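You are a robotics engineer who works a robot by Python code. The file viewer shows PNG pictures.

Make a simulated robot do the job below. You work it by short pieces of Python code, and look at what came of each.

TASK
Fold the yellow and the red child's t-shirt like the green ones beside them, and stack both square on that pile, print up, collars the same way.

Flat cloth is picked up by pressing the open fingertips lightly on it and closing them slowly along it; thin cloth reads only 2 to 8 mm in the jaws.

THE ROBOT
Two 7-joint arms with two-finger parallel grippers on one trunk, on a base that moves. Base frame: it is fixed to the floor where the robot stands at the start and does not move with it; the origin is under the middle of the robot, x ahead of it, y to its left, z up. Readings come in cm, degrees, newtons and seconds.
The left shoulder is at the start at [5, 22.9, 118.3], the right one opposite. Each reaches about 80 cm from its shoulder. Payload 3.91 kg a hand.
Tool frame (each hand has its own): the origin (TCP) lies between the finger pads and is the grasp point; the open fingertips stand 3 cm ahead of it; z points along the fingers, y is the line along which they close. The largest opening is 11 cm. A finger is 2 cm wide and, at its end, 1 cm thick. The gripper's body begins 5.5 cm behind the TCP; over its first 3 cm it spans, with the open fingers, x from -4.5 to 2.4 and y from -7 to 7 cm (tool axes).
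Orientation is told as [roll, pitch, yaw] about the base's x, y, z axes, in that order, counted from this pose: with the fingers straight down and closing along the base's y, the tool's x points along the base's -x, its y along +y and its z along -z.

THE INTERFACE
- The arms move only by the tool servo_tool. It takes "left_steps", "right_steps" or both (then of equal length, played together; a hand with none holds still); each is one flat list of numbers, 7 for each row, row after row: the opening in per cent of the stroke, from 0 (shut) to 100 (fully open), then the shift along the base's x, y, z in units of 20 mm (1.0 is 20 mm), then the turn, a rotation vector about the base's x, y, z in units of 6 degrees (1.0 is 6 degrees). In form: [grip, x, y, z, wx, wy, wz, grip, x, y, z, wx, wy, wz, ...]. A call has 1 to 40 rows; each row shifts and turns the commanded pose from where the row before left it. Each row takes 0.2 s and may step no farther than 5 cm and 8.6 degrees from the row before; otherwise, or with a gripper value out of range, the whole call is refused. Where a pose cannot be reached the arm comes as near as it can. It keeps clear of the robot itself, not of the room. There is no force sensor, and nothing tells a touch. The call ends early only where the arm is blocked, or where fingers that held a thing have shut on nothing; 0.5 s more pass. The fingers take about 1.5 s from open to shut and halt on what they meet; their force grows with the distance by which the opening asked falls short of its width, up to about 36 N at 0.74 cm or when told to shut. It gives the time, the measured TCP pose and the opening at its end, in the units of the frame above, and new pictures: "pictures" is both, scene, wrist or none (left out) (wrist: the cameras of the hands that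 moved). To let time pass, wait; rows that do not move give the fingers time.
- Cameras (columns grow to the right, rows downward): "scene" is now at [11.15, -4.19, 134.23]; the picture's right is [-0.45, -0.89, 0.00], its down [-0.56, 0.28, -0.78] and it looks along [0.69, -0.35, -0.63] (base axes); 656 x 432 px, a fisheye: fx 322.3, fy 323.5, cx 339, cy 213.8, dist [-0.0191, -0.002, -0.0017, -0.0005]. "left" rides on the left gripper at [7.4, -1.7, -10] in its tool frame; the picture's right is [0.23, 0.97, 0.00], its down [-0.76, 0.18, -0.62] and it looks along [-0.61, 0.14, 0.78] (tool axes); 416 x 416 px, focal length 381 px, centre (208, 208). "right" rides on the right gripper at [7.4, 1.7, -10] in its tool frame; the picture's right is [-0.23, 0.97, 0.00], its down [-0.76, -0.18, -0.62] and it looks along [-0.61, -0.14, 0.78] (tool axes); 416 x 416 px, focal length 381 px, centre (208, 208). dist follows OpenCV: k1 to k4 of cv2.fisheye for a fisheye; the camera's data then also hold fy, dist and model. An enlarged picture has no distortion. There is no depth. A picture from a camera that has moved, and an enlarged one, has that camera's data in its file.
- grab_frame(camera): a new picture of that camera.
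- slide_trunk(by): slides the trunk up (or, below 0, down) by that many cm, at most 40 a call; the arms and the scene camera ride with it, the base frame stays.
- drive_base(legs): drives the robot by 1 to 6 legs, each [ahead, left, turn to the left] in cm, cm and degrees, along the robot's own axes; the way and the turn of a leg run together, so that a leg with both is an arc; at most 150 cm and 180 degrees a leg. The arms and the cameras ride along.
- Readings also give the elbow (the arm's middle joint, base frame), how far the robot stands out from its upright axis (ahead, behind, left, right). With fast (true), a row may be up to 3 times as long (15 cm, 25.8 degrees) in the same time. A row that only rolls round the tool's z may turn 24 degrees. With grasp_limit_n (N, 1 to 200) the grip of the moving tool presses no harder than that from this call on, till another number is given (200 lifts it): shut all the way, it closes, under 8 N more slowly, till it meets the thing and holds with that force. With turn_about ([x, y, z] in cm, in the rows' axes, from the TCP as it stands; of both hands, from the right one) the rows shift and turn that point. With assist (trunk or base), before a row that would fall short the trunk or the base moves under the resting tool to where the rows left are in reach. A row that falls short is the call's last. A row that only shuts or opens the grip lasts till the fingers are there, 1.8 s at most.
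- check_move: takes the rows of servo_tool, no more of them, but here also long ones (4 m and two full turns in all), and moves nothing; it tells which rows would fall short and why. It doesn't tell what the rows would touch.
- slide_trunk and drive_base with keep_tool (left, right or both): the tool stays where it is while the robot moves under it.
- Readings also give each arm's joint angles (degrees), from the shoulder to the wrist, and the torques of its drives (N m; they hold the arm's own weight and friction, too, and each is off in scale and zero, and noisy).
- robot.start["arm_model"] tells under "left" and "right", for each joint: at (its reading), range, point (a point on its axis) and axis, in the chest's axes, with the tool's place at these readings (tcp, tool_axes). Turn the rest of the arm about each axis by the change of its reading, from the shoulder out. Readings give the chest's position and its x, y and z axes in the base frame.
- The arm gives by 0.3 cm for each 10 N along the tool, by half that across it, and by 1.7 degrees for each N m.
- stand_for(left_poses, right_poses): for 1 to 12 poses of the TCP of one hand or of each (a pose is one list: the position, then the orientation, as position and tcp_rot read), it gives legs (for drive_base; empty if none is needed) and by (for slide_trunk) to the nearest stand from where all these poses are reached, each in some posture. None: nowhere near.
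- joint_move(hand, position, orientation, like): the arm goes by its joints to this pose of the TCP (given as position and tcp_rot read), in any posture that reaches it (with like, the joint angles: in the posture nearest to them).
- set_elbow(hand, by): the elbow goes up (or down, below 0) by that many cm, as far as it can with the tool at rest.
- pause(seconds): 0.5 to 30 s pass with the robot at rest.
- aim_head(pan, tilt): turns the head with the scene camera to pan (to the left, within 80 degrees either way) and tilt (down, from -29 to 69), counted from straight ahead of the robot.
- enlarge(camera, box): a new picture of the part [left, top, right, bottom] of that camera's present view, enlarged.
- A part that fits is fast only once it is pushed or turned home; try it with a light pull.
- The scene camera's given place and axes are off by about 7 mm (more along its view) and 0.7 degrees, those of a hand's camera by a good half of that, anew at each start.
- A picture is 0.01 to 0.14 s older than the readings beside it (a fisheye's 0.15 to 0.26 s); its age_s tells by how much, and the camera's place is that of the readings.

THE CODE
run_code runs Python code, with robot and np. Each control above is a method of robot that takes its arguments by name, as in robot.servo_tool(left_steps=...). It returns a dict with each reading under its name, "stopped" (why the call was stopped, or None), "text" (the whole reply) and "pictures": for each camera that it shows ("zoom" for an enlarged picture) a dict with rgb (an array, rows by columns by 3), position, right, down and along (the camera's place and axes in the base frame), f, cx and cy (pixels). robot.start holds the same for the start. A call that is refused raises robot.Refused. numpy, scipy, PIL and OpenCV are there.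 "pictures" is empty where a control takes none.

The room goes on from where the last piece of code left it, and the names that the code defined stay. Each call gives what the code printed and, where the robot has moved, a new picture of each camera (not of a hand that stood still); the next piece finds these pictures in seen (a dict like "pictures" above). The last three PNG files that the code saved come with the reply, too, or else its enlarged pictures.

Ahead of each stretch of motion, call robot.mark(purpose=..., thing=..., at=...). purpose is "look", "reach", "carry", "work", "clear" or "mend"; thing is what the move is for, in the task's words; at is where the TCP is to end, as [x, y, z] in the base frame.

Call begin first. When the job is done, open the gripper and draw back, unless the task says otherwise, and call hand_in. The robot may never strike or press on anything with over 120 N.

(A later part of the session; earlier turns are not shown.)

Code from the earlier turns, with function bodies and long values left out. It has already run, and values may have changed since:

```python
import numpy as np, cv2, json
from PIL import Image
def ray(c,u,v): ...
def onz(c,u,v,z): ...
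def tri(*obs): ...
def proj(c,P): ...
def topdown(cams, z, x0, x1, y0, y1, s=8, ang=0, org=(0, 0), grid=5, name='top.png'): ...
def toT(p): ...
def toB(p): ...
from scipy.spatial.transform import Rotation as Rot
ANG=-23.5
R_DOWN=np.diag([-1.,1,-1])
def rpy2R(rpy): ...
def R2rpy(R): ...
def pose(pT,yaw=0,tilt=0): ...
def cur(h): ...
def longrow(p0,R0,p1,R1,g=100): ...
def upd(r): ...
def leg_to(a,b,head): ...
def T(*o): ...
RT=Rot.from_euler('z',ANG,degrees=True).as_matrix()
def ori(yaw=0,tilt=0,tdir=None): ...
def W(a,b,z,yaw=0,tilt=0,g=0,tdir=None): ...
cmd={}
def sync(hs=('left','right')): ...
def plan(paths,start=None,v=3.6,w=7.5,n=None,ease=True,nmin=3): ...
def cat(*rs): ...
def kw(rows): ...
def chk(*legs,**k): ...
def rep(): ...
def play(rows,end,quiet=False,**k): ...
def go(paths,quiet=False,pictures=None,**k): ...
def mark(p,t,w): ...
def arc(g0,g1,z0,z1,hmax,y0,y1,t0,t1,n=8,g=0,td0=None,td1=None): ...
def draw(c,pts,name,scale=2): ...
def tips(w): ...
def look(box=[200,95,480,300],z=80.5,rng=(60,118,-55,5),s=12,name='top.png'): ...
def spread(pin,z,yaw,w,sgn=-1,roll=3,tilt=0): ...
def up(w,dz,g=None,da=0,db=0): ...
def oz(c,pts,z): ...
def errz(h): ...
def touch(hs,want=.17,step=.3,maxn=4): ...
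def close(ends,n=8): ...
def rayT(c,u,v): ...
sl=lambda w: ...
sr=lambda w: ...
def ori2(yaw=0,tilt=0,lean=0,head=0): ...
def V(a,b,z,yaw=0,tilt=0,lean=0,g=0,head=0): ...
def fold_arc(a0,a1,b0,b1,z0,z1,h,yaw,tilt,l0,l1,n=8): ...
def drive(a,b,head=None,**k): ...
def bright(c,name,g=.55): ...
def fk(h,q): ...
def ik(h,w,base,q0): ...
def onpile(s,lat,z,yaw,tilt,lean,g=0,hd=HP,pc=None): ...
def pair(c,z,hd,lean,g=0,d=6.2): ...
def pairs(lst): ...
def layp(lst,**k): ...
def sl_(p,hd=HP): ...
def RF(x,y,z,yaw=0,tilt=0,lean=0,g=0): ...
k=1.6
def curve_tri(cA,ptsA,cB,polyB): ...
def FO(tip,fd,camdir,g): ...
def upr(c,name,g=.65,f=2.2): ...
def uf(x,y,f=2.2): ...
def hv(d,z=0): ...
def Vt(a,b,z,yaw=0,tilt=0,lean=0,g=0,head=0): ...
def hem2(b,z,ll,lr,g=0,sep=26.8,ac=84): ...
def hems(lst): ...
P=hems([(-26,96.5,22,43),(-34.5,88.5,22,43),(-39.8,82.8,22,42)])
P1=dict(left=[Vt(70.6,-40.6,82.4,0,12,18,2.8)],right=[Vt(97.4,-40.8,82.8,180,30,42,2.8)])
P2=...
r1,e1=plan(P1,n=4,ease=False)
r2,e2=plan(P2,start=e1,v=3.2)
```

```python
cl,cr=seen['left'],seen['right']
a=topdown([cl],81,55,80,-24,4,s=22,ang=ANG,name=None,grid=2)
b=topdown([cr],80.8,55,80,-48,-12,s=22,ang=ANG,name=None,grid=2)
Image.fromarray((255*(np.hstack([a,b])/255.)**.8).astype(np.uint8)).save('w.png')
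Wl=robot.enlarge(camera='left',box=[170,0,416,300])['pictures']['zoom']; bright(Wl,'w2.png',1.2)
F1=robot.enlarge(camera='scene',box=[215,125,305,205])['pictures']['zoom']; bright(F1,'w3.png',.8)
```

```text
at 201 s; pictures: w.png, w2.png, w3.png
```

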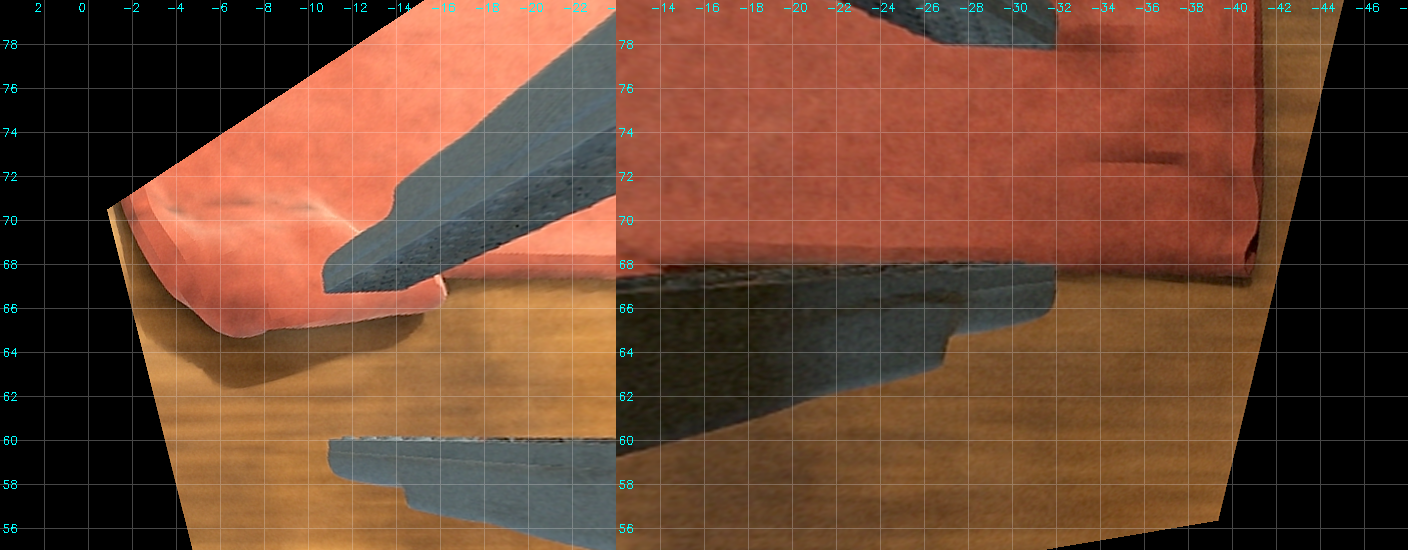

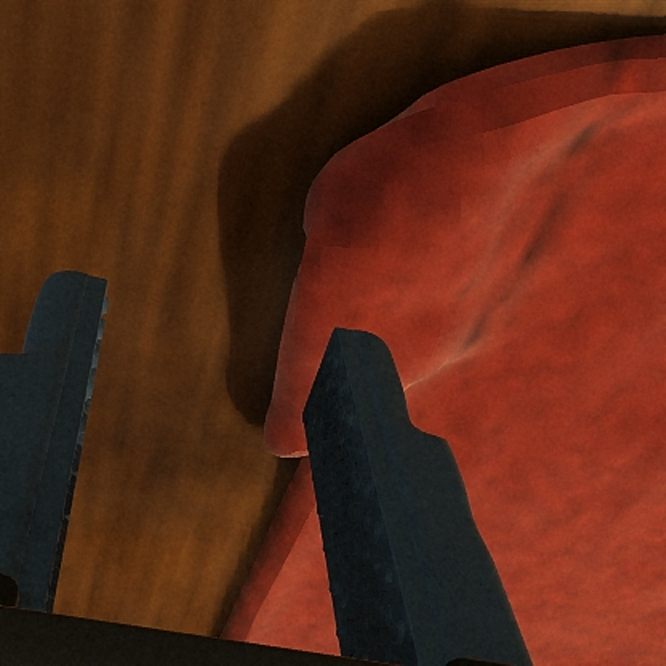

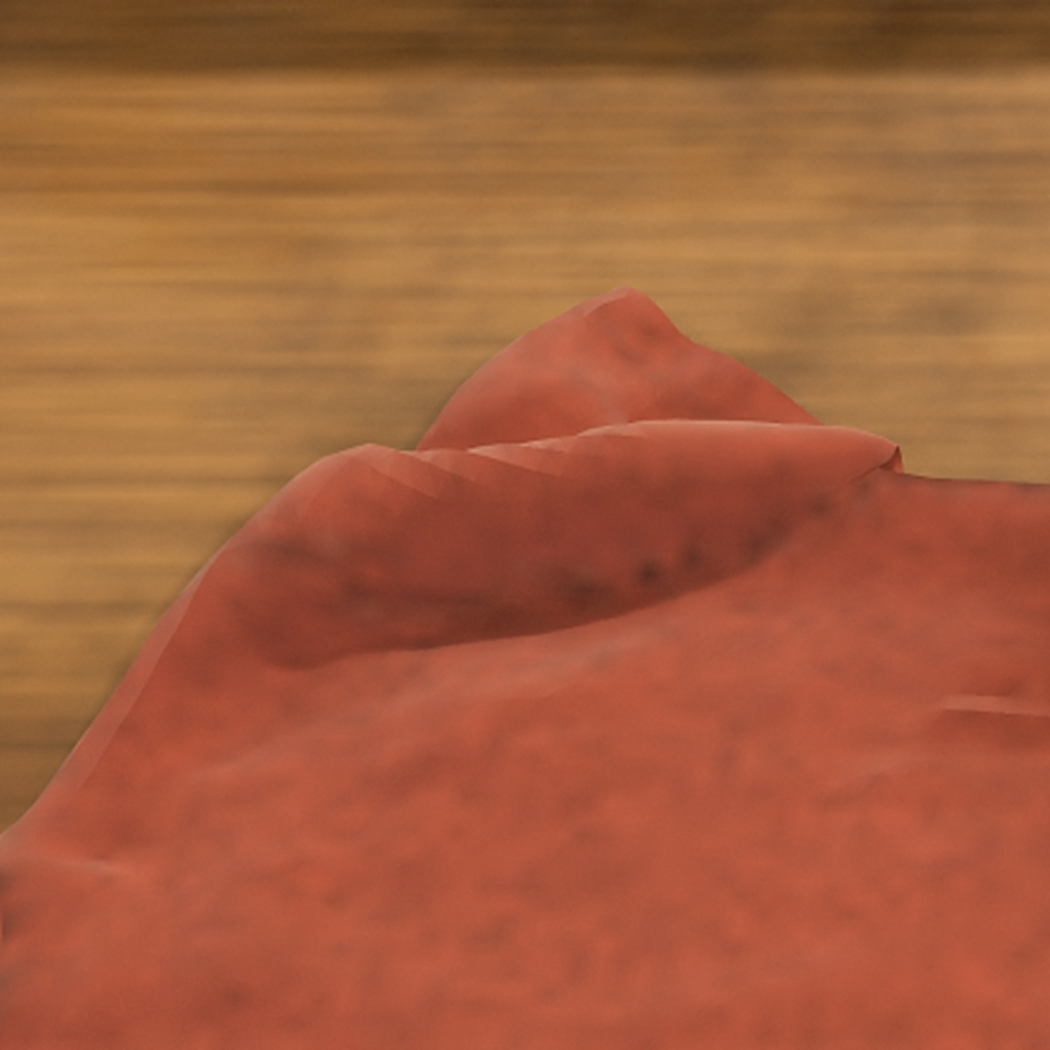

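```python
ap=dict(left=[V(65.8,-9.3,84.5,-90,4,0,3.9),V(66.1,-9.5,82.6,-90,4,0,3.8)],right=[V(68.6,-39.5,86,90,3,3,3.4),V(68.4,-39,82.4,90,3,0,3.2)])
chk(ap)
mark('reach','red t-shirt',V(66.1,-9.5,80.1,-90,4,0,3.8))
r=go(ap,v=2.8)
cl,cr=seen['left'],seen['right']
def ov(c,ws):
    pts=[]
    for w in ws: pts+=tips(w)
    return draw(dict(c,rgb=(255*(c['rgb']/255.)**.8).astype(np.uint8)),pts,None)
Image.fromarray(np.hstack([ov(cl,[V(66.1,-9.5,80.3,-90,4,0,3.8)]),ov(cr,[V(68.4,-39,80.5,90,3,0,3.2)])])).save('w.png')
```

```text
every row is in reach
left tipT [66.08 -9.48 82.63] low 82.62 err [-0.02  0.02  0.03] rot 0.3 w 3.89 
   q [82.0, 52.9, -119.0, 132.1, 57.1, -67.9, -1.8] tq [9.75, 2.5, 4.38, 1.75, 0.08, -0.01, 0.24] elb [ 61.28  17.81 116.58]
right tipT [ 68.37 -39.03  82.39] low 82.39 err [-0.03 -0.03 -0.01] rot 0.1 w 3.37 
   q [92.7, 26.9, -127.2, 121.7, 68.1, -59.2, 10.5] tq [10.61, 0.24, 3.58, 2.04, -0.14, -0.08, 0.02] elb [ 69.16 -64.24 120.5 ]
t 203.3 stopped None chest z 120.4
at 203 s; pictures: scene, right, left, w.png
```

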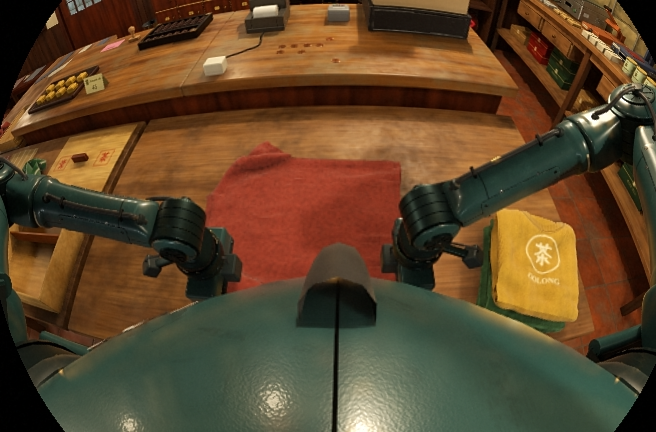

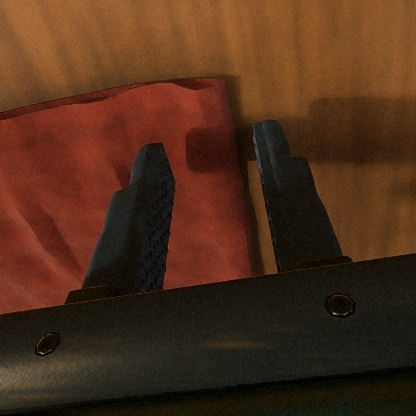

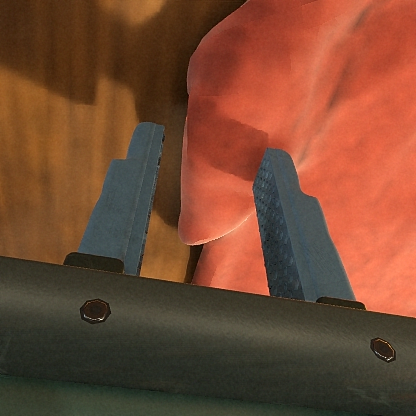

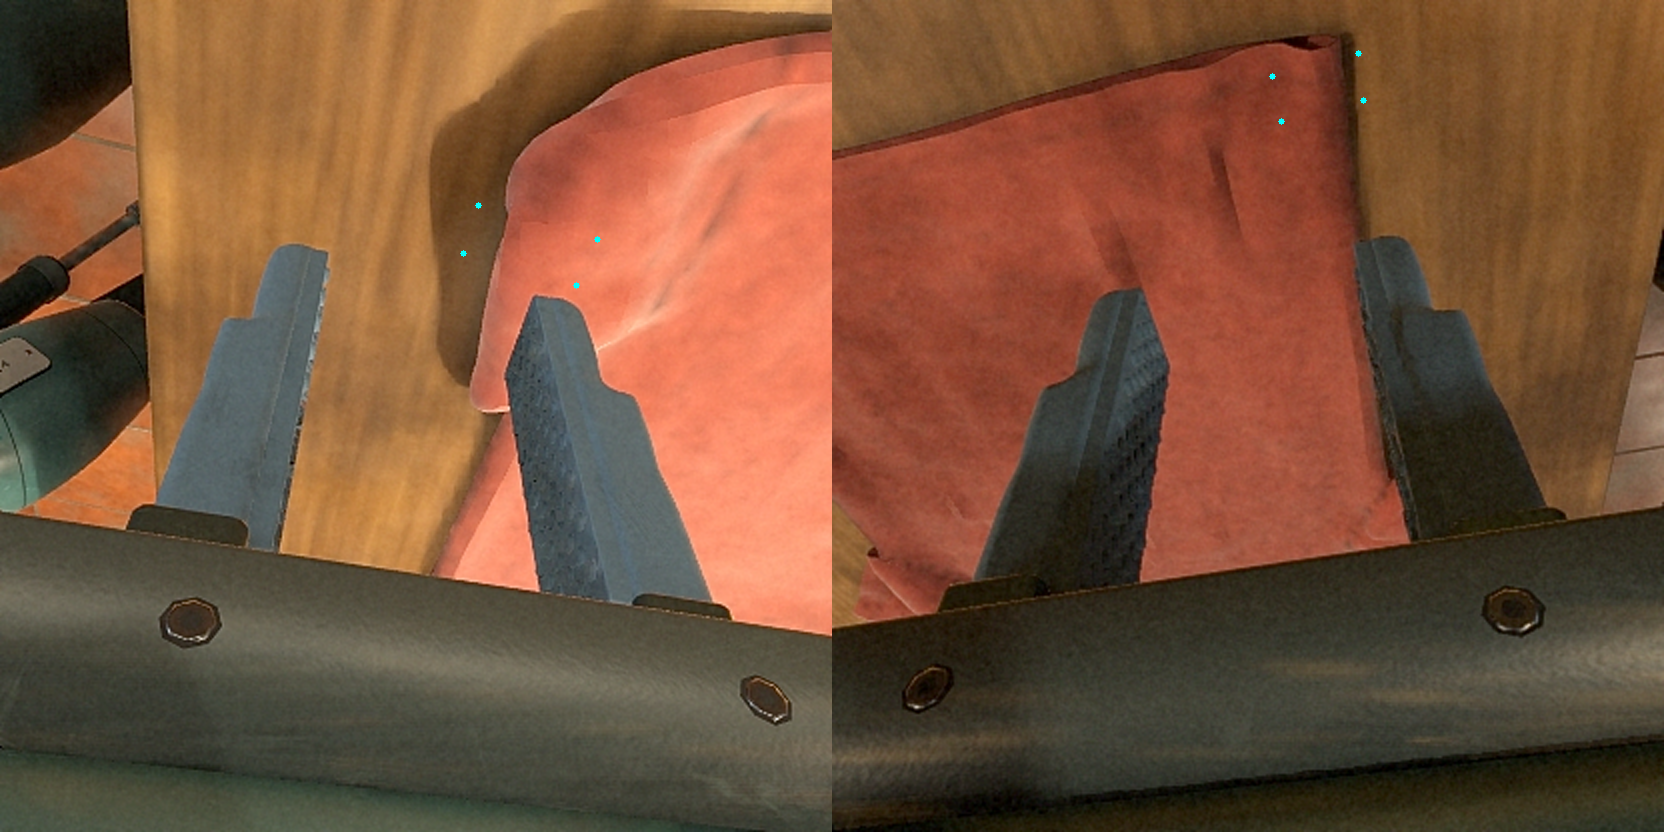

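```python
cl,cr=seen['left'],seen['right']
print(oz(cl,[(187,100),(183,170),(180,235)],82)); print(oz(cr,[(222,80),(240,170),(252,270),(100,92)],80.8))
P=dict(left=[V(66.1,-9.5,80.15,-90,4,0,3.8)],right=[V(68.4,-39,80.4,90,3,0,3.3)])
r=go(P,v=1.5)
dz=touch(['left','right'],want=.15)
mark('work','red t-shirt',cmd['left'])
r=close(dict(left=up(cmd['left'],dz['left']+.05,0,da=1.6),right=up(cmd['right'],dz['right']+.03,0,da=1.45)))
c=look(box=[170,90,470,320],rng=(56,114,-48,12),s=14)
```

```text
[[ 64.87  -7.85  82.  ]
 [ 65.31 -10.94  82.  ]
 [ 65.87 -14.69  82.  ]]
[[ 67.32 -41.17  80.8 ]
 [ 67.36 -36.97  80.8 ]
 [ 67.88 -30.25  80.8 ]
 [ 72.18 -41.72  80.8 ]]
left tipT [66.11 -9.53 80.37] low 80.37 err [ 0.01 -0.03  0.22] rot 0.3 w 3.89 
   q [78.8, 51.6, -119.9, 129.6, 53.1, -66.1, -0.8] tq [7.73, 1.69, 2.92, 1.02, 0.17, 0.29, 0.23] elb [ 61.54  17.49 115.41]
right tipT [ 68.35 -39.01  80.45] low 80.45 err [-0.05 -0.01  0.05] rot 0.1 w 3.37 
   q [89.3, 26.6, -127.2, 119.5, 65.2, -58.9, 10.5] tq [10.22, -0.33, 3.49, 2.12, -0.05, 0.02, 0.02] elb [ 69.22 -64.14 118.8 ]
t 204.7 stopped None chest z 120.36
press {'left': np.float64(0.22), 'right': np.float64(0.33)}
left tipT [67.61 -9.59 80.53] low 80.52 err [-0.09 -0.09  0.26] rot 0.4 w 0.44 
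   q [79.6, 51.1, -118.9, 127.0, 55.7, -65.2, -3.5] tq [8.69, 2.85, 3.37, -0.01, -0.2, -0.05, 0.2] elb [ 61.87  17.19 115.6 ]
right tipT [ 69.74 -38.96  80.52] low 80.52 err [-0.11  0.04  0.21] rot 0.1 w 0.26 
   q [89.6, 26.6, -126.6, 117.1, 67.2, -58.3, 7.5] tq [9.77, 0.63, 2.85, 0.86, -0.23, -0.06, 0.0] elb [ 69.21 -64.12 118.89]
t 207.6 stopped None chest z 120.34
at 208 s; pictures: scene, right, left, top.png
```

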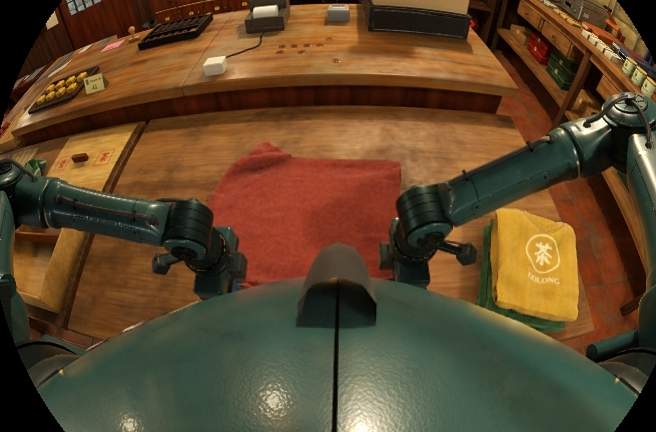

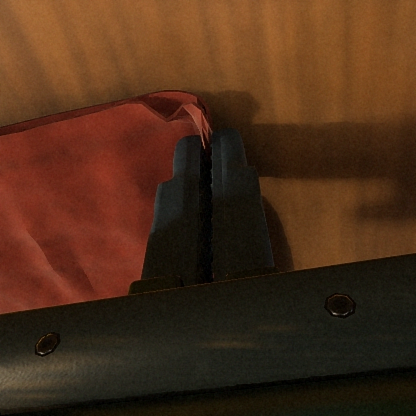

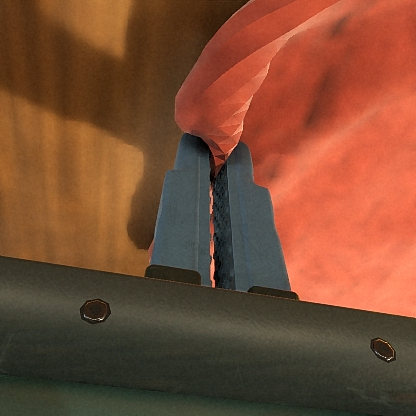

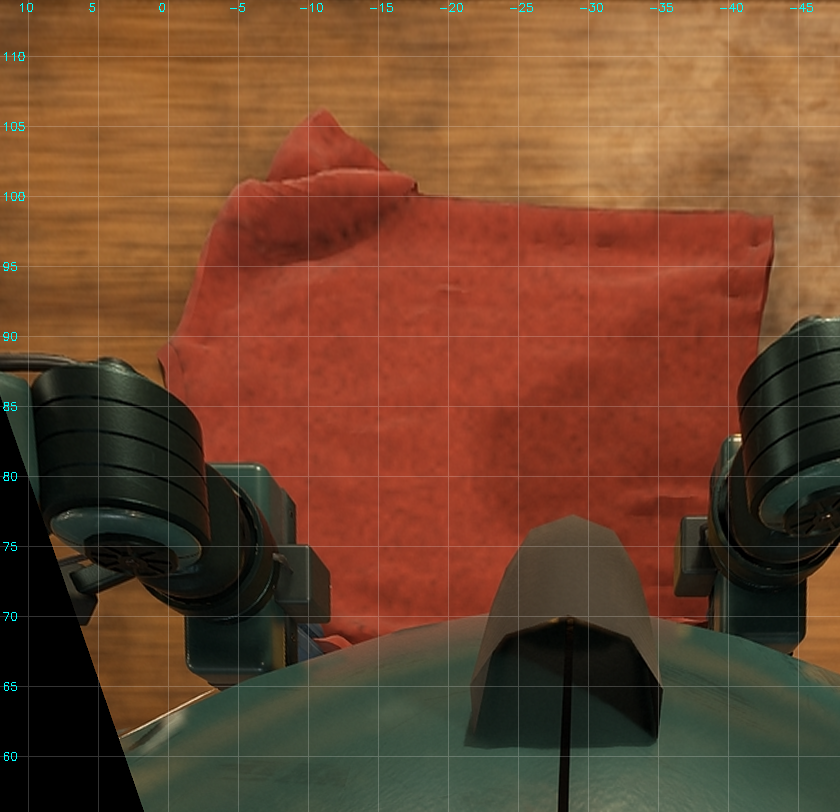

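```python
def sidearc(a0,a1,b,z0,z1,h,yaw,t0,t1,n=6,lean=0):
    out=[]
    for i in range(1,n+1):
        th=np.pi*i/n; s=(1-np.cos(th))/2
        out.append(V(a0+(a1-a0)*s,b,z0+(z1-z0)*s+h*np.sin(th),yaw,t0+(t1-t0)*i/n,lean))
    return out
P=dict(left=sidearc(67.7,80.6,-9.5,80.4,82.8,4.6,-90,4,-43),right=sidearc(69.85,77.6,-39,80.4,82.2,2.6,90,3,-45))
chk(P)
mark('work','red t-shirt',P['left'][-1])
r=go(P,v=2.2,w=6)
c=look(box=[170,90,470,320],rng=(62,110,-48,8),s=16)
```

```text
every row is in reach
left tipT [80.59 -9.52 82.82] low 82.81 err [-0.01 -0.02  0.02] rot 0.2 w 0.44 
   q [74.5, 16.1, -107.7, 41.2, 115.0, -103.4, -65.7] tq [17.42, 2.2, 3.46, -1.28, 0.34, -0.58, 0.28] elb [ 70.4    0.85 111.71]
right tipT [ 77.59 -39.    82.27] low 82.27 err [-0.01 -0.    0.07] rot 0.1 w 0.26 
   q [74.6, 6.7, -112.3, 42.8, 122.8, -100.1, -57.3] tq [13.96, -1.22, 3.12, -0.58, 0.58, -0.79, -0.04] elb [ 70.59 -53.49 111.39]
t 210.3 stopped None chest z 120.41
at 210 s; pictures: scene, right, left, top.png
```

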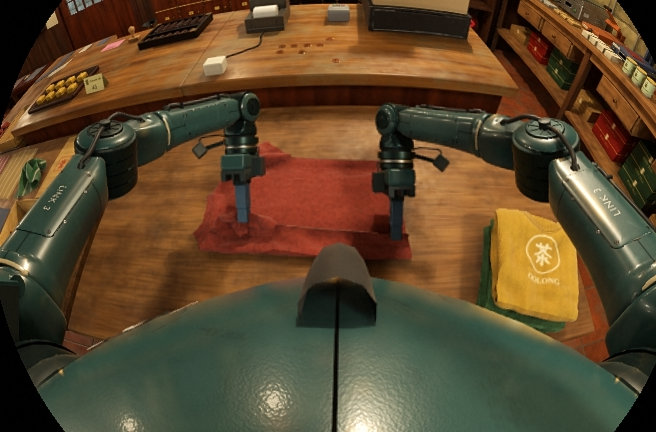

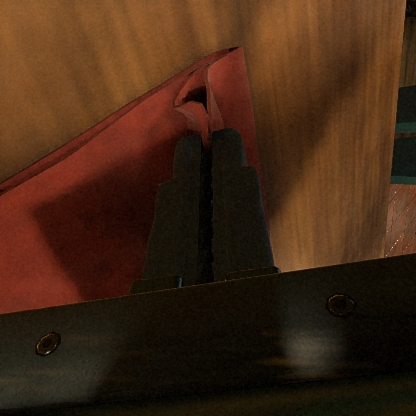

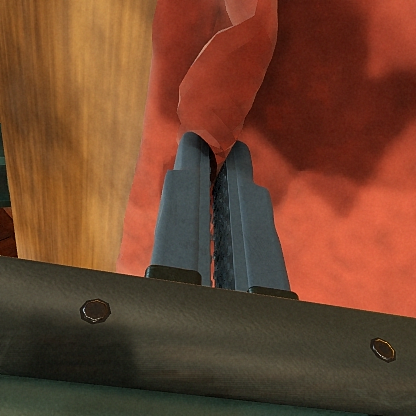

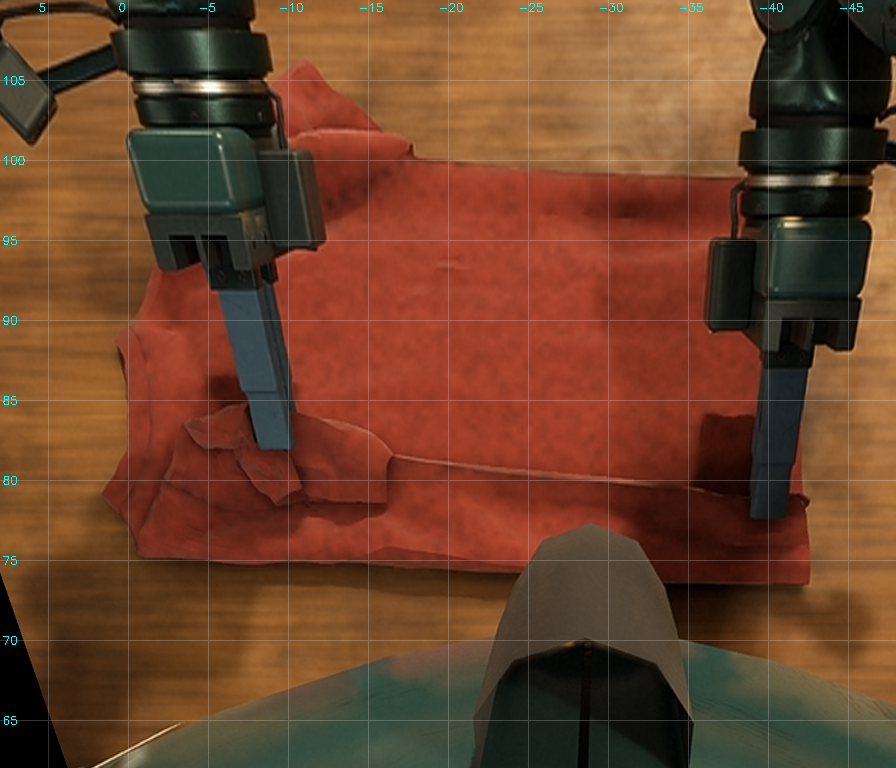

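```python
P0=dict(left=[V(80.9,-9.5,82.6,-90,-45)],right=[V(78.7,-39,82.0,90,-47)])
P1=dict(left=[V(81.5,-9.5,82.7,-90,-45,0,2.6)],right=[V(79.3,-39,82.2,90,-46,0,2.6)])
P2=dict(left=[V(85,-9.5,85.5,-90,-35,0,3),V(92,-9.7,93,-90,-12,0,4),V(99.6,-10,98.5,-90,6,-5,4.6)],right=[V(82.8,-39,85,90,-36,0,3),V(90,-39,92.5,90,-17,12,3.3),V(98,-39.5,97.5,90,-1,24,3.4)])
chk(P0,P1,P2)
r0,e0=plan(P0,n=2,ease=False); play(r0,e0,quiet=True)
mark('clear','red t-shirt',P2['left'][-1])
r1,e1=plan(P1,n=4,ease=False); r2,e2=plan(P2,start=e1,v=3.2)
r=play(cat(r1,r2),e2)
mark('reach','red t-shirt',up(cmd['left'],-17))
r=upd(robot.slide_trunk(by=-13)); sync(); rep()
c=look(box=[130,60,470,300],rng=(62,110,-48,8),s=16)
```

```text
every row is in reach
left tipT [99.61 -9.97 98.63] low 98.55 err [0.01 0.03 0.05] rot 0.3 w 4.59 
   q [96.8, 23.9, -104.6, 54.3, 103.5, -76.6, -60.3] tq [18.45, 1.45, 5.23, -1.78, 0.13, 0.09, 0.24] elb [ 70.36   4.97 123.09]
right tipT [ 98.06 -39.5   97.9 ] low 97.53 err [0.06 0.   0.04] rot 0.1 w 3.48 
   q [92.1, 18.9, -101.0, 46.2, 121.4, -75.1, -68.4] tq [15.52, -0.18, 3.87, -0.29, 0.42, 0.21, 0.03] elb [ 70.81 -59.83 120.79]
t 214.5 stopped None chest z 120.11
left tipT [99.54 -9.98 85.63] low 85.55 err [0. 0. 0.] rot 0.0 w 4.59 
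   q [96.9, 24.0, -105.1, 54.5, 103.8, -76.2, -60.2] tq [17.57, 1.46, 5.12, -2.25, 0.12, 0.2, 0.21] elb [ 70.36   4.97 110.3 ]
right tipT [ 98.02 -39.52  85.  ] low 84.63 err [0. 0. 0.] rot 0.0 w 3.48 
   q [92.5, 18.9, -102.2, 46.4, 122.4, -74.5, -68.4] tq [15.36, -0.22, 3.66, -1.08, 0.38, 0.27, -0.07] elb [ 70.74 -59.87 108.2 ]
t 216.7 stopped None chest z 107.29
at 217 s; pictures: scene, right, left, top.png
```

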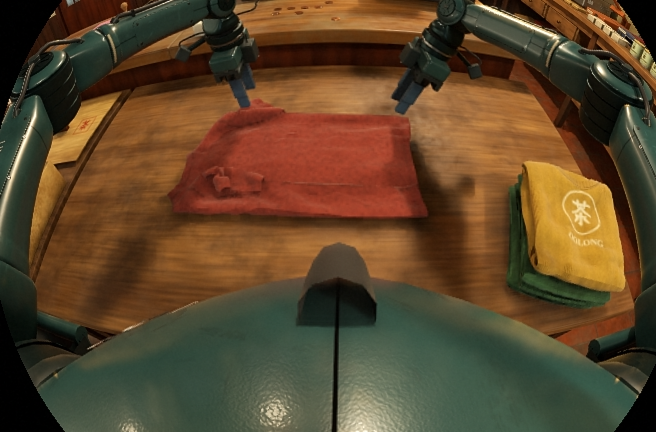

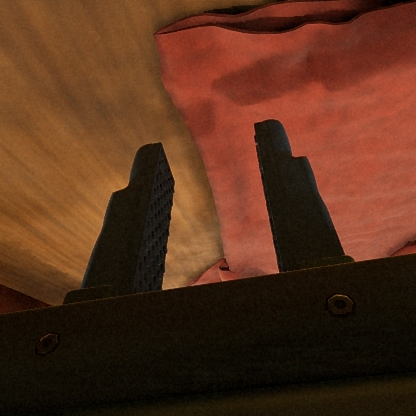

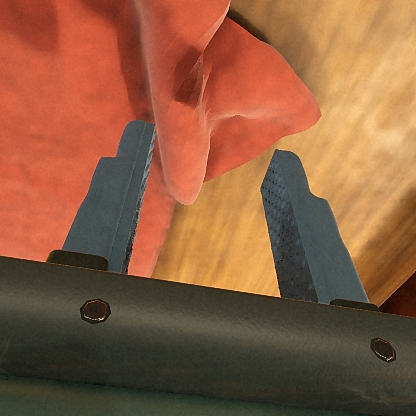

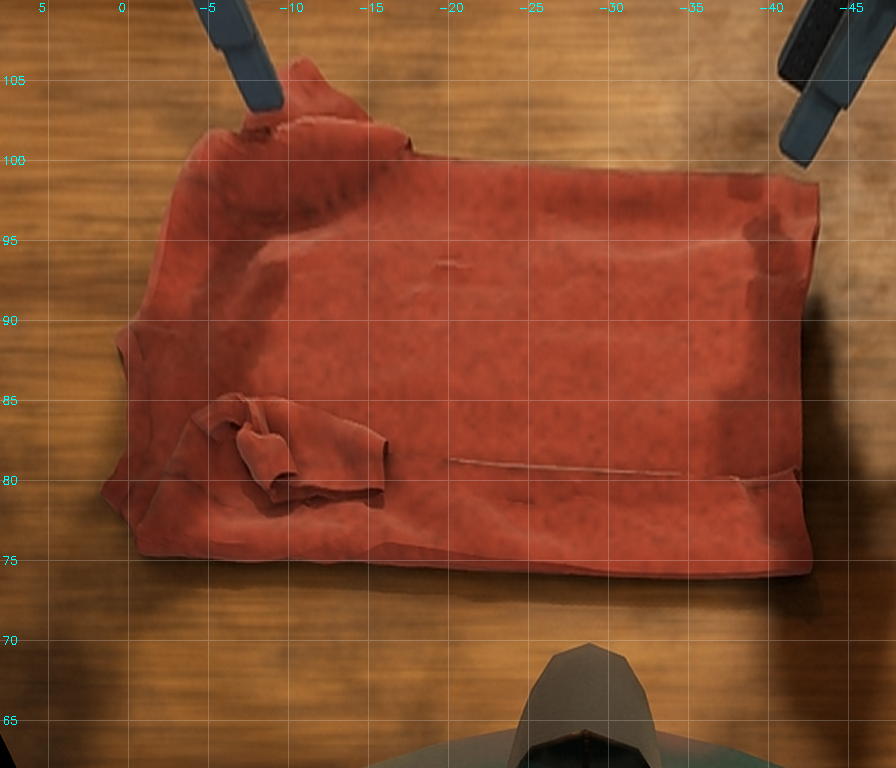

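```python
cl,cr=seen['left'],seen['right']
print('ridge end',T((cl,190,204),(F1,900/k,448/k)),'tip',T((cl,321,118),(F1,628/k,289/k)))
curve_tri(F1,[(x/k,y/k) for x,y in[(370,446),(500,446),(640,421),(760,423)]],cl,[(228,5),(205,45),(203,85),(208,130),(207,170),(195,203)])
for z in (81,82.5): print(z,oz(cl,[(140,15),(150,90),(160,160),(205,50),(207,130)],z).tolist())
print(oz(cr,[(156,35),(163,85),(200,160),(222,250)],81))
Wl=robot.enlarge(camera='left',box=[100,0,340,240])['pictures']['zoom']; bright(Wl,'w2.png',1.3)
```

```text
ridge end (array([100.7 , -17.75,  80.64]), [0.13, 0.13]) tip (array([106.75, -10.82,  79.82]), [0.16, 0.16])
   (231, 279) [98.96 -6.87 82.65] [0.0, 0.0]
   (312, 279) [99.45 -9.47 82.15] [0.0, 0.0]
   (400, 263) [100.33 -12.35  82.02] [0.0, 0.0]
   (475, 264) [100.73 -14.85  81.55] [0.0, 0.0]
81 [[96.26145505619421, -7.102995657649544, 81.0], [97.10730633698533, -10.301585131559797, 81.0], [98.19760857429517, -14.283504261403444, 81.0], [99.20451373626672, -7.935457340063579, 81.0], [100.2737594251767, -11.928865801921091, 81.0]]
82.5 [[96.27454165186303, -6.605824233985352, 82.5], [97.04487049686922, -9.518825362010773, 82.5], [98.03782432013355, -13.145215998118374, 82.5], [98.95482723550049, -7.363958980469562, 82.5], [99.92860455932922, -11.000813115375514, 82.5]]
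[[ 99.02 -42.16  81.  ]
 [ 99.52 -39.67  81.  ]
 [ 99.21 -33.55  81.  ]
 [100.39 -19.05  81.  ]]
at 217 s; pictures: w2.png
```

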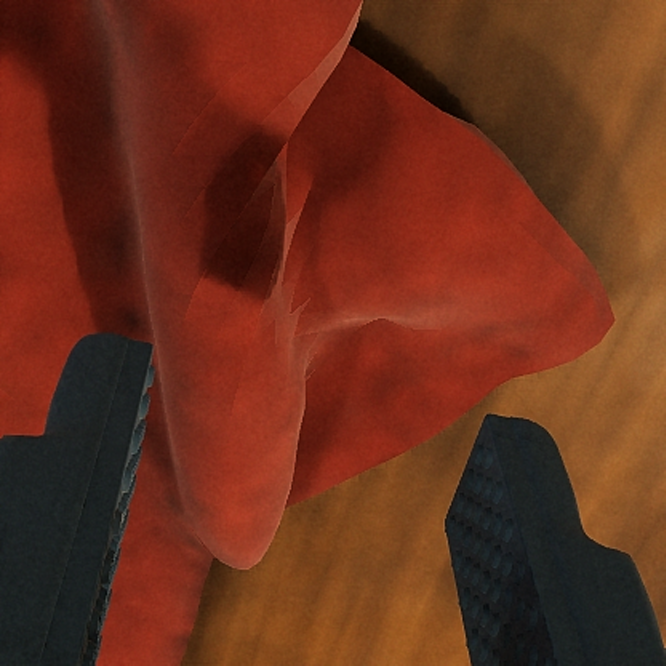

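```python
def V2(a,b,z,yaw=0,tilt=0,lean=0,g=0):
    R=RT@(Rot.from_euler('y',-tilt,degrees=True)*Rot.from_euler('x',lean,degrees=True)*Rot.from_euler('z',yaw,degrees=True)).as_matrix()@R_DOWN
    return (toB([a,b,z+0.9*abs(R[2,0])]),R,g)
P=dict(left=[V2(100.2,-10.6,82.5,-90,1,-5,4.5),V2(100.2,-10.6,80.3,-90,0,-5,4.5)],right=[V2(98.25,-39.2,82.5,90,-2,24,3.3),V2(98.25,-39.2,80.5,90,-3,24,3.3)])
chk(P)
mark('reach','red t-shirt',P['left'][-1])
r=go(P,v=1.8)
dz=touch(['left','right'],want=.15,step=.25)
mark('work','red t-shirt',cmd['left'])
r=close(dict(left=up(cmd['left'],dz['left'],0,da=-2.0),right=up(cmd['right'],dz['right'],0,da=-1.45)))
c=look(box=[130,60,470,300],rng=(62,110,-48,8),s=14)
```

```text
every row is in reach
left tipT [100.17 -10.6   80.54] low 80.46 err [-0.03 -0.    0.16] rot 0.2 w 4.59 
   q [89.3, 15.1, -103.3, 36.6, 105.2, -79.6, -69.6] tq [17.18, 1.07, 3.41, -2.14, 0.11, 0.15, 0.19] elb [ 71.85   0.27 106.5 ]
right tipT [ 98.25 -39.16  81.15] low 80.78 err [0.   0.04 0.28] rot 0.5 w 3.44 
   q [87.6, 15.5, -101.1, 39.6, 121.7, -74.5, -71.3] tq [12.38, -0.99, 2.21, -0.53, 0.09, 0.29, -0.06] elb [ 71.2  -58.13 105.68]
t 218.3 stopped None chest z 107.34
press {'left': np.float64(0.16), 'right': np.float64(0.28)}
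left tipT [ 98.17 -10.61  80.48] low 80.4 err [-0.03 -0.01  0.09] rot 0.4 w 0.41 
   q [90.5, 20.9, -103.5, 49.0, 103.7, -77.9, -63.5] tq [17.32, 1.98, 4.27, -1.59, 0.13, 0.05, 0.28] elb [ 71.04   3.4  107.11]
right tipT [ 96.85 -39.19  81.2 ] low 80.84 err [0.05 0.01 0.2 ] rot 0.2 w 0.26 
   q [88.4, 19.3, -101.3, 47.8, 120.4, -72.5, -67.3] tq [13.04, -0.61, 2.57, -0.01, 0.16, -0.13, -0.02] elb [ 70.72 -60.07 106.11]
t 220.7 stopped None chest z 107.32
at 221 s; pictures: scene, right, left, top.png
```

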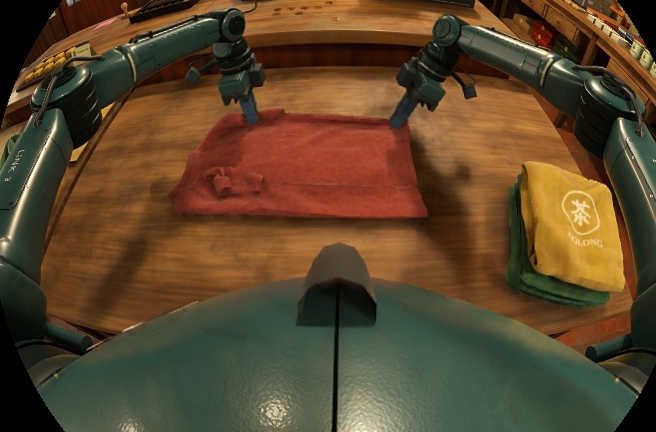

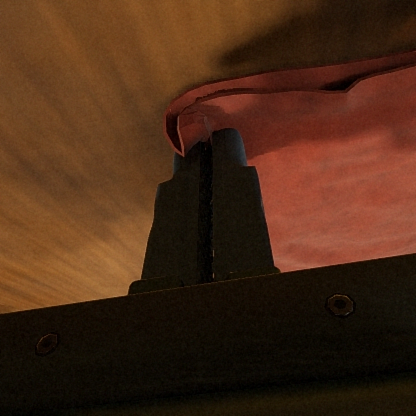

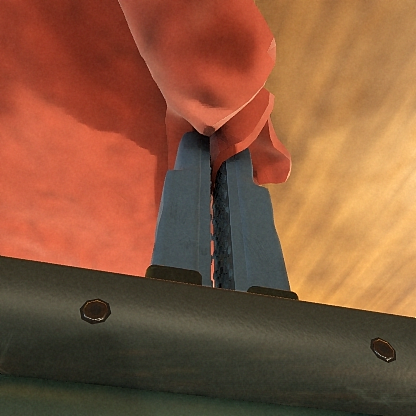

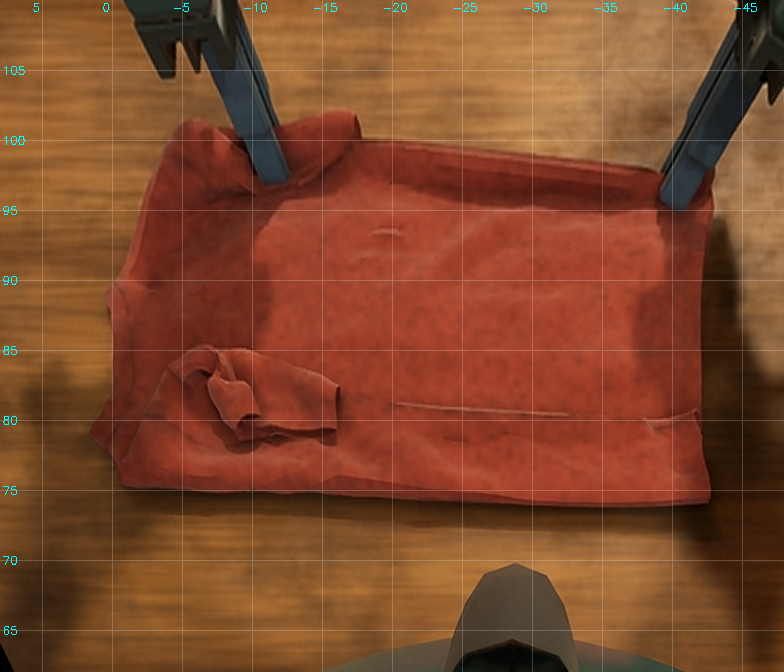

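```python
def sidearc2(a0,a1,b,z0,z1,h,yaw,t0,t1,lean,n=6):
    out=[]
    for i in range(1,n+1):
        th=np.pi*i/n; s=(1-np.cos(th))/2
        out.append(V2(a0+(a1-a0)*s,b,z0+(z1-z0)*s+h*np.sin(th),yaw,t0+(t1-t0)*i/n,lean))
    return out
P=dict(left=sidearc2(98.2,88.6,-10.3,80.5,83.2,3.6,-90,0,42,-5),right=sidearc2(96.8,88.2,-39.2,80.8,82.6,2.6,90,-3,42,24))
chk(P)
r=go(P,v=2.2,w=6)
c=look(box=[130,60,470,300],rng=(62,110,-48,8),s=16)
```

```text
every row is in reach
left tipT [ 88.57 -10.28  83.22] low 83.16 err [-0.03  0.02 -0.04] rot 0.1 w 0.41 
   q [98.5, 51.7, -115.7, 120.8, 40.0, -57.3, -2.1] tq [13.08, 1.3, 6.39, -1.06, -0.33, 0.11, 0.17] elb [ 62.12  17.4  109.51]
right tipT [ 88.13 -39.16  82.84] low 82.57 err [-0.07  0.04 -0.03] rot 0.0 w 0.26 
   q [93.8, 48.7, -113.3, 117.2, 39.0, -37.6, -3.2] tq [10.97, -0.11, 5.18, 0.72, -0.37, 0.33, -0.1] elb [ 62.56 -73.68 107.89]
t 223.1 stopped None chest z 107.27
at 223 s; pictures: scene, right, left, top.png
```

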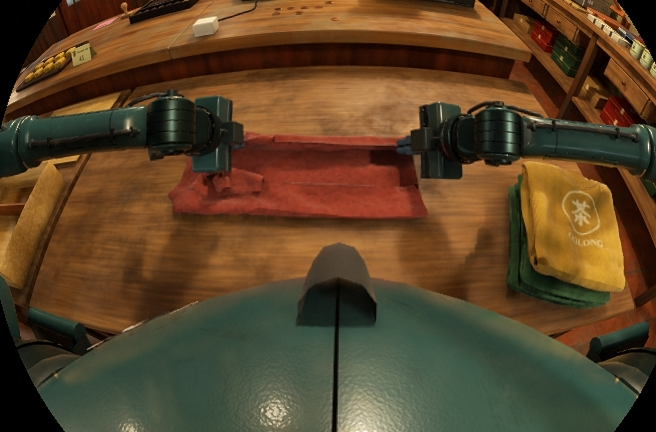

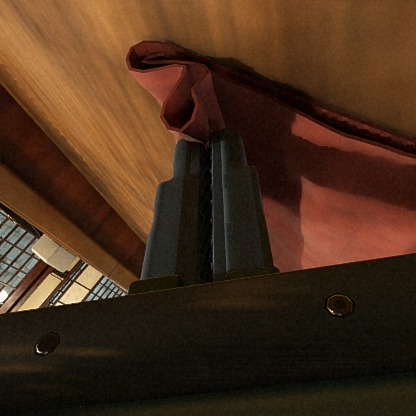

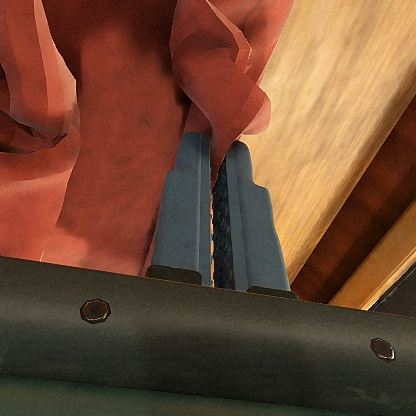

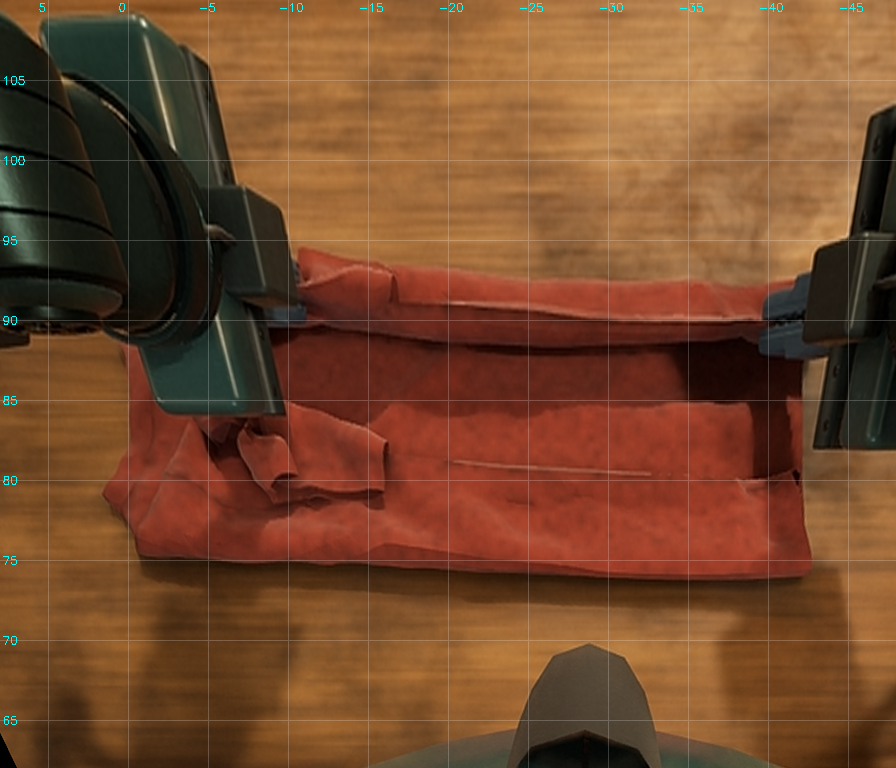

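```python
P1=dict(left=[V2(88.2,-10.3,83.1,-90,42,-5,2.4)],right=[V2(87.8,-39.2,82.6,90,42,24,2.4)])
P2=dict(left=[V2(84.5,-10.3,83.8,-90,36,-5,2.4),V2(82,-8,90,-90,20,-10,2)],right=[V2(84,-39.2,82.7,90,34,22,2.4),V2(80.5,-43,88.5,65,22,16,3)])
chk(P1,P2)
mark('clear','red t-shirt',P2['left'][-1])
r1,e1=plan(P1,n=4,ease=False); r2,e2=plan(P2,start=e1,v=2.2,w=7)
r=play(cat(r1,r2),e2)
c=look(box=[130,60,470,300],rng=(62,110,-48,8),s=16)
```

```text
every row is in reach
left tipT [81.99 -8.03 90.13] low 89.99 err [-0.01 -0.03 -0.01] rot 0.3 w 2.07 
   q [113.8, 60.3, -111.3, 121.1, 87.3, -65.0, -30.1] tq [10.6, -1.27, 6.32, -1.96, -0.07, 0.26, 0.25] elb [ 57.37  20.26 113.4 ]
right tipT [ 80.42 -43.06  88.78] low 88.42 err [-0.08 -0.06 -0.07] rot 0.3 w 3.0 
   q [109.4, 54.7, -109.9, 125.0, 81.7, -57.5, 4.7] tq [9.2, -2.52, 4.8, -0.62, -0.34, 0.53, -0.03] elb [ 59.31 -75.73 113.1 ]
t 226.4 stopped None chest z 107.24
at 226 s; pictures: scene, right, left, top.png
```

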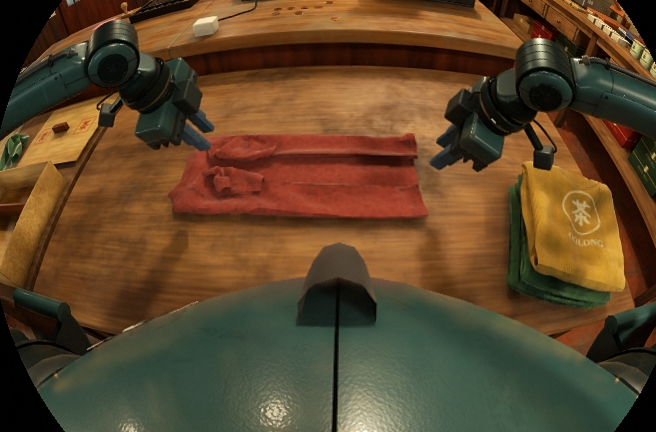

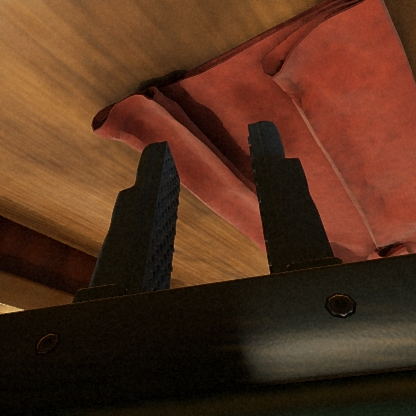

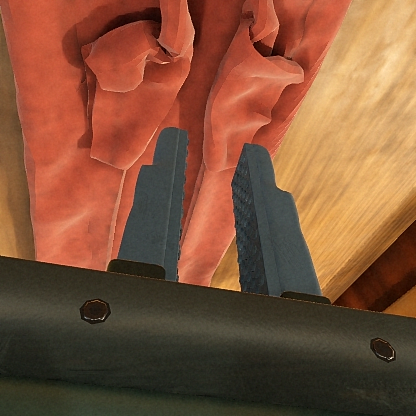

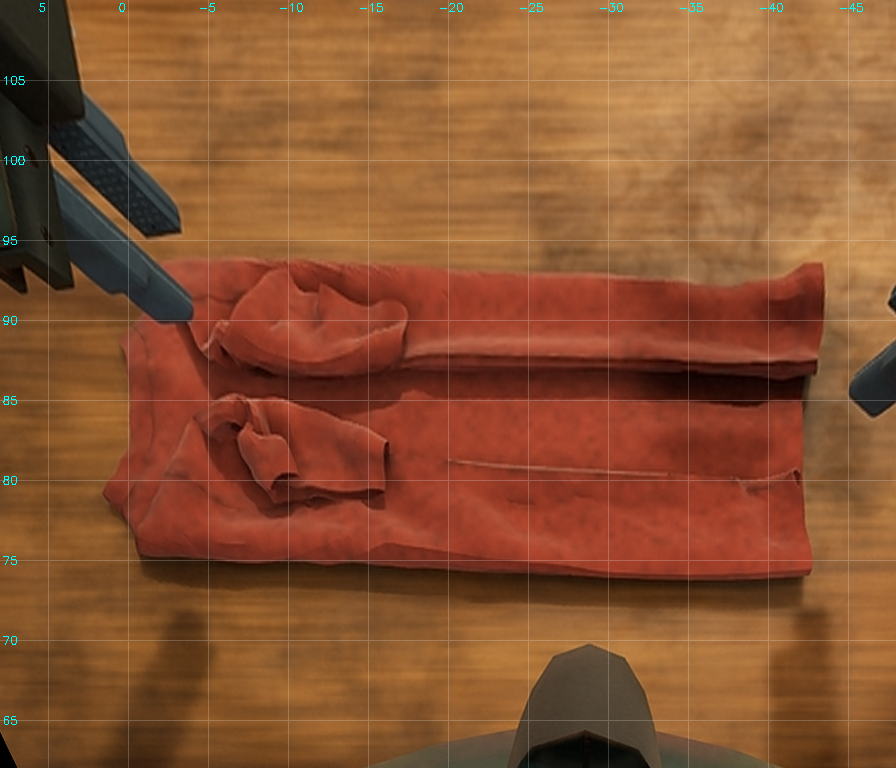

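```python
TL,TR=21,25
ap=dict(left=[V(86,-20,90,-125,16,0,3),V(88.8,-35,87,-165,20,6,3.8),V(89.2,-40.8,83.2,-180,TL,7,3.8)],right=[V(78,-44,88,40,24,10,3.5),V(77,-42.5,85.5,12,25,8,3.8),V(76.9,-40.4,83,0,TR,7,3.8)])
dn=dict(left=[V(89.2,-40.8,80.2,-180,TL,7,3.8),V(89.2,-31,92,-180,TL,-12,0)],right=[V(76.9,-40.4,80.3,0,TR,7,3.8),V(76.9,-31,92,0,TR,-12,0)])
chk(ap,dn)
```

```text
every row is in reach
at 226 s; pictures: scene
```

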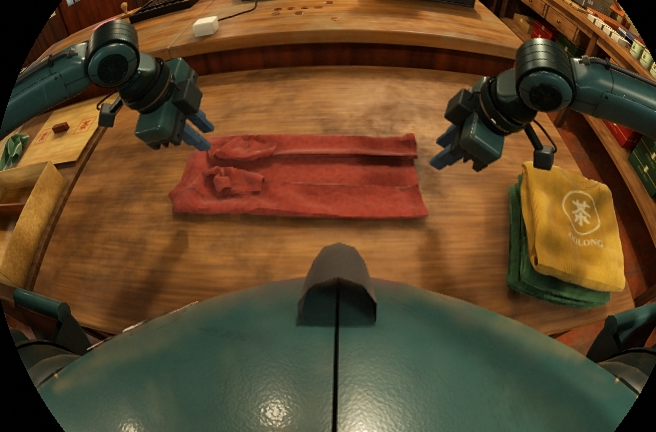

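```python
mark('reach','red t-shirt',dn['left'][0])
r=go(ap)
```

```text
left tipT [ 89.18 -40.82  83.43] low 83.11 err [-0.02 -0.02 -0.09] rot 0.3 w 3.85 
   q [98.9, -16.4, -111.4, 58.7, 87.7, -75.5, -104.3] tq [15.9, 3.38, 4.67, -2.73, -0.23, 0.04, 0.27] elb [ 70.15 -16.39 111.1 ]
right tipT [ 76.86 -40.43  83.31] low 82.93 err [-0.04 -0.03 -0.07] rot 0.1 w 3.89 
   q [98.7, 44.3, -108.7, 132.4, 59.9, -70.2, 96.2] tq [9.75, -0.43, 4.54, 0.47, -0.49, 0.24, -0.05] elb [ 64.07 -71.91 110.21]
t 229.9 stopped None chest z 107.3
at 230 s; pictures: scene, right, left
```

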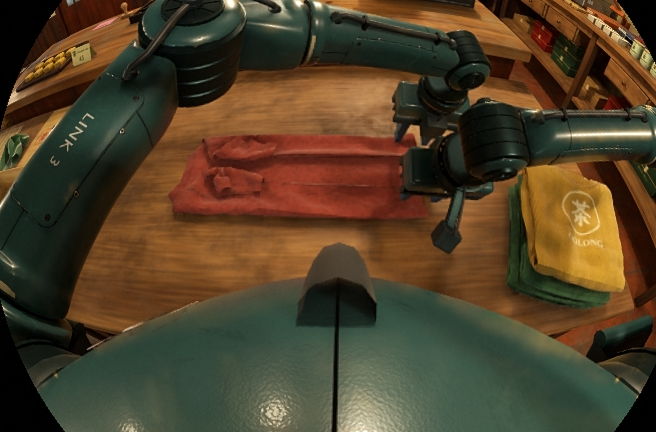

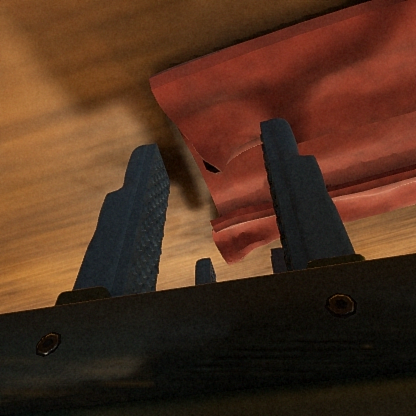

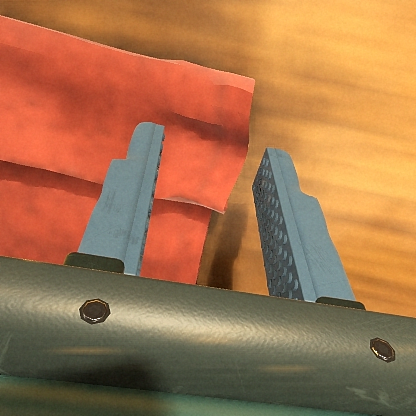

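```python
cl,cr=seen['left'],seen['right']
print(oz(cl,[(255,79),(249,140),(224,213)],81.6)); print(oz(cl,[(210,213),(197,283)],80.5))
print(oz(cr,[(150,82),(165,112),(195,160),(216,212)],81))
```

```text
[[ 92.18 -42.03  81.6 ]
 [ 89.69 -42.39  81.6 ]
 [ 86.2  -42.07  81.6 ]]
[[ 85.71 -41.48  80.5 ]
 [ 81.81 -41.63  80.5 ]]
[[ 74.66 -41.81  81.  ]
 [ 76.39 -41.78  81.  ]
 [ 80.25 -41.44  81.  ]
 [ 86.4  -41.55  81.  ]]
at 230 s; pictures: none, as the robot has not moved
```

```python
P=dict(left=[V(89.2,-40.75,80.35,-180,TL,7,4.1)],right=[V(77.0,-40.45,80.55,0,TR,7,3.8)])
r=go(P,v=1.5)
dz=touch(['left','right'],want=.16,step=.2)
mark('work','red t-shirt',cmd['left'])
zl=toT(cmd['left'][0])[2]-.9*abs(cmd['left'][1][2,0])+dz['left']; zr=toT(cmd['right'][0])[2]-.9*abs(cmd['right'][1][2,0])+dz['right']
r=close(dict(left=V(89.2,-39.0,zl,-180,TL,13,0),right=V(77.0,-38.85,zr,0,TR,13,0)))
```

```text
left tipT [ 89.23 -40.69  80.74] low 80.42 err [0.03 0.06 0.07] rot 0.0 w 4.14 
   q [95.8, -16.7, -112.9, 57.9, 85.5, -73.5, -103.4] tq [13.91, 1.24, 4.41, -2.41, 0.06, 0.2, 0.23] elb [ 70.32 -16.52 109.5 ]
right tipT [ 76.9  -40.43  81.09] low 80.71 err [-0.1   0.02  0.17] rot 0.2 w 3.89 
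   q [95.3, 43.7, -110.2, 131.3, 55.2, -69.1, 97.3] tq [7.86, -1.23, 2.95, 0.67, 0.01, 0.26, 0.12] elb [ 64.43 -71.66 108.79]
t 231.0 stopped None chest z 107.3
press {'left': np.float64(0.26), 'right': np.float64(0.17)}
left tipT [ 89.16 -39.04  80.73] low 80.41 err [-0.04 -0.04  0.17] rot 0.4 w 0.55 
   q [96.7, -18.0, -115.6, 57.2, 86.5, -76.7, -104.9] tq [13.42, 2.34, 3.05, -2.42, 0.08, -0.31, 0.24] elb [ 70.06 -17.2  109.78]
right tipT [ 77.   -38.88  81.11] low 80.73 err [-0.   -0.03  0.19] rot 0.5 w 0.44 
   q [93.0, 45.1, -108.7, 131.5, 52.9, -64.6, 99.2] tq [6.76, -0.52, 2.53, 1.65, 0.18, 0.53, 0.06] elb [ 63.99 -72.17 107.9 ]
t 233.1 stopped None chest z 107.29
at 233 s; pictures: scene, right, left
```

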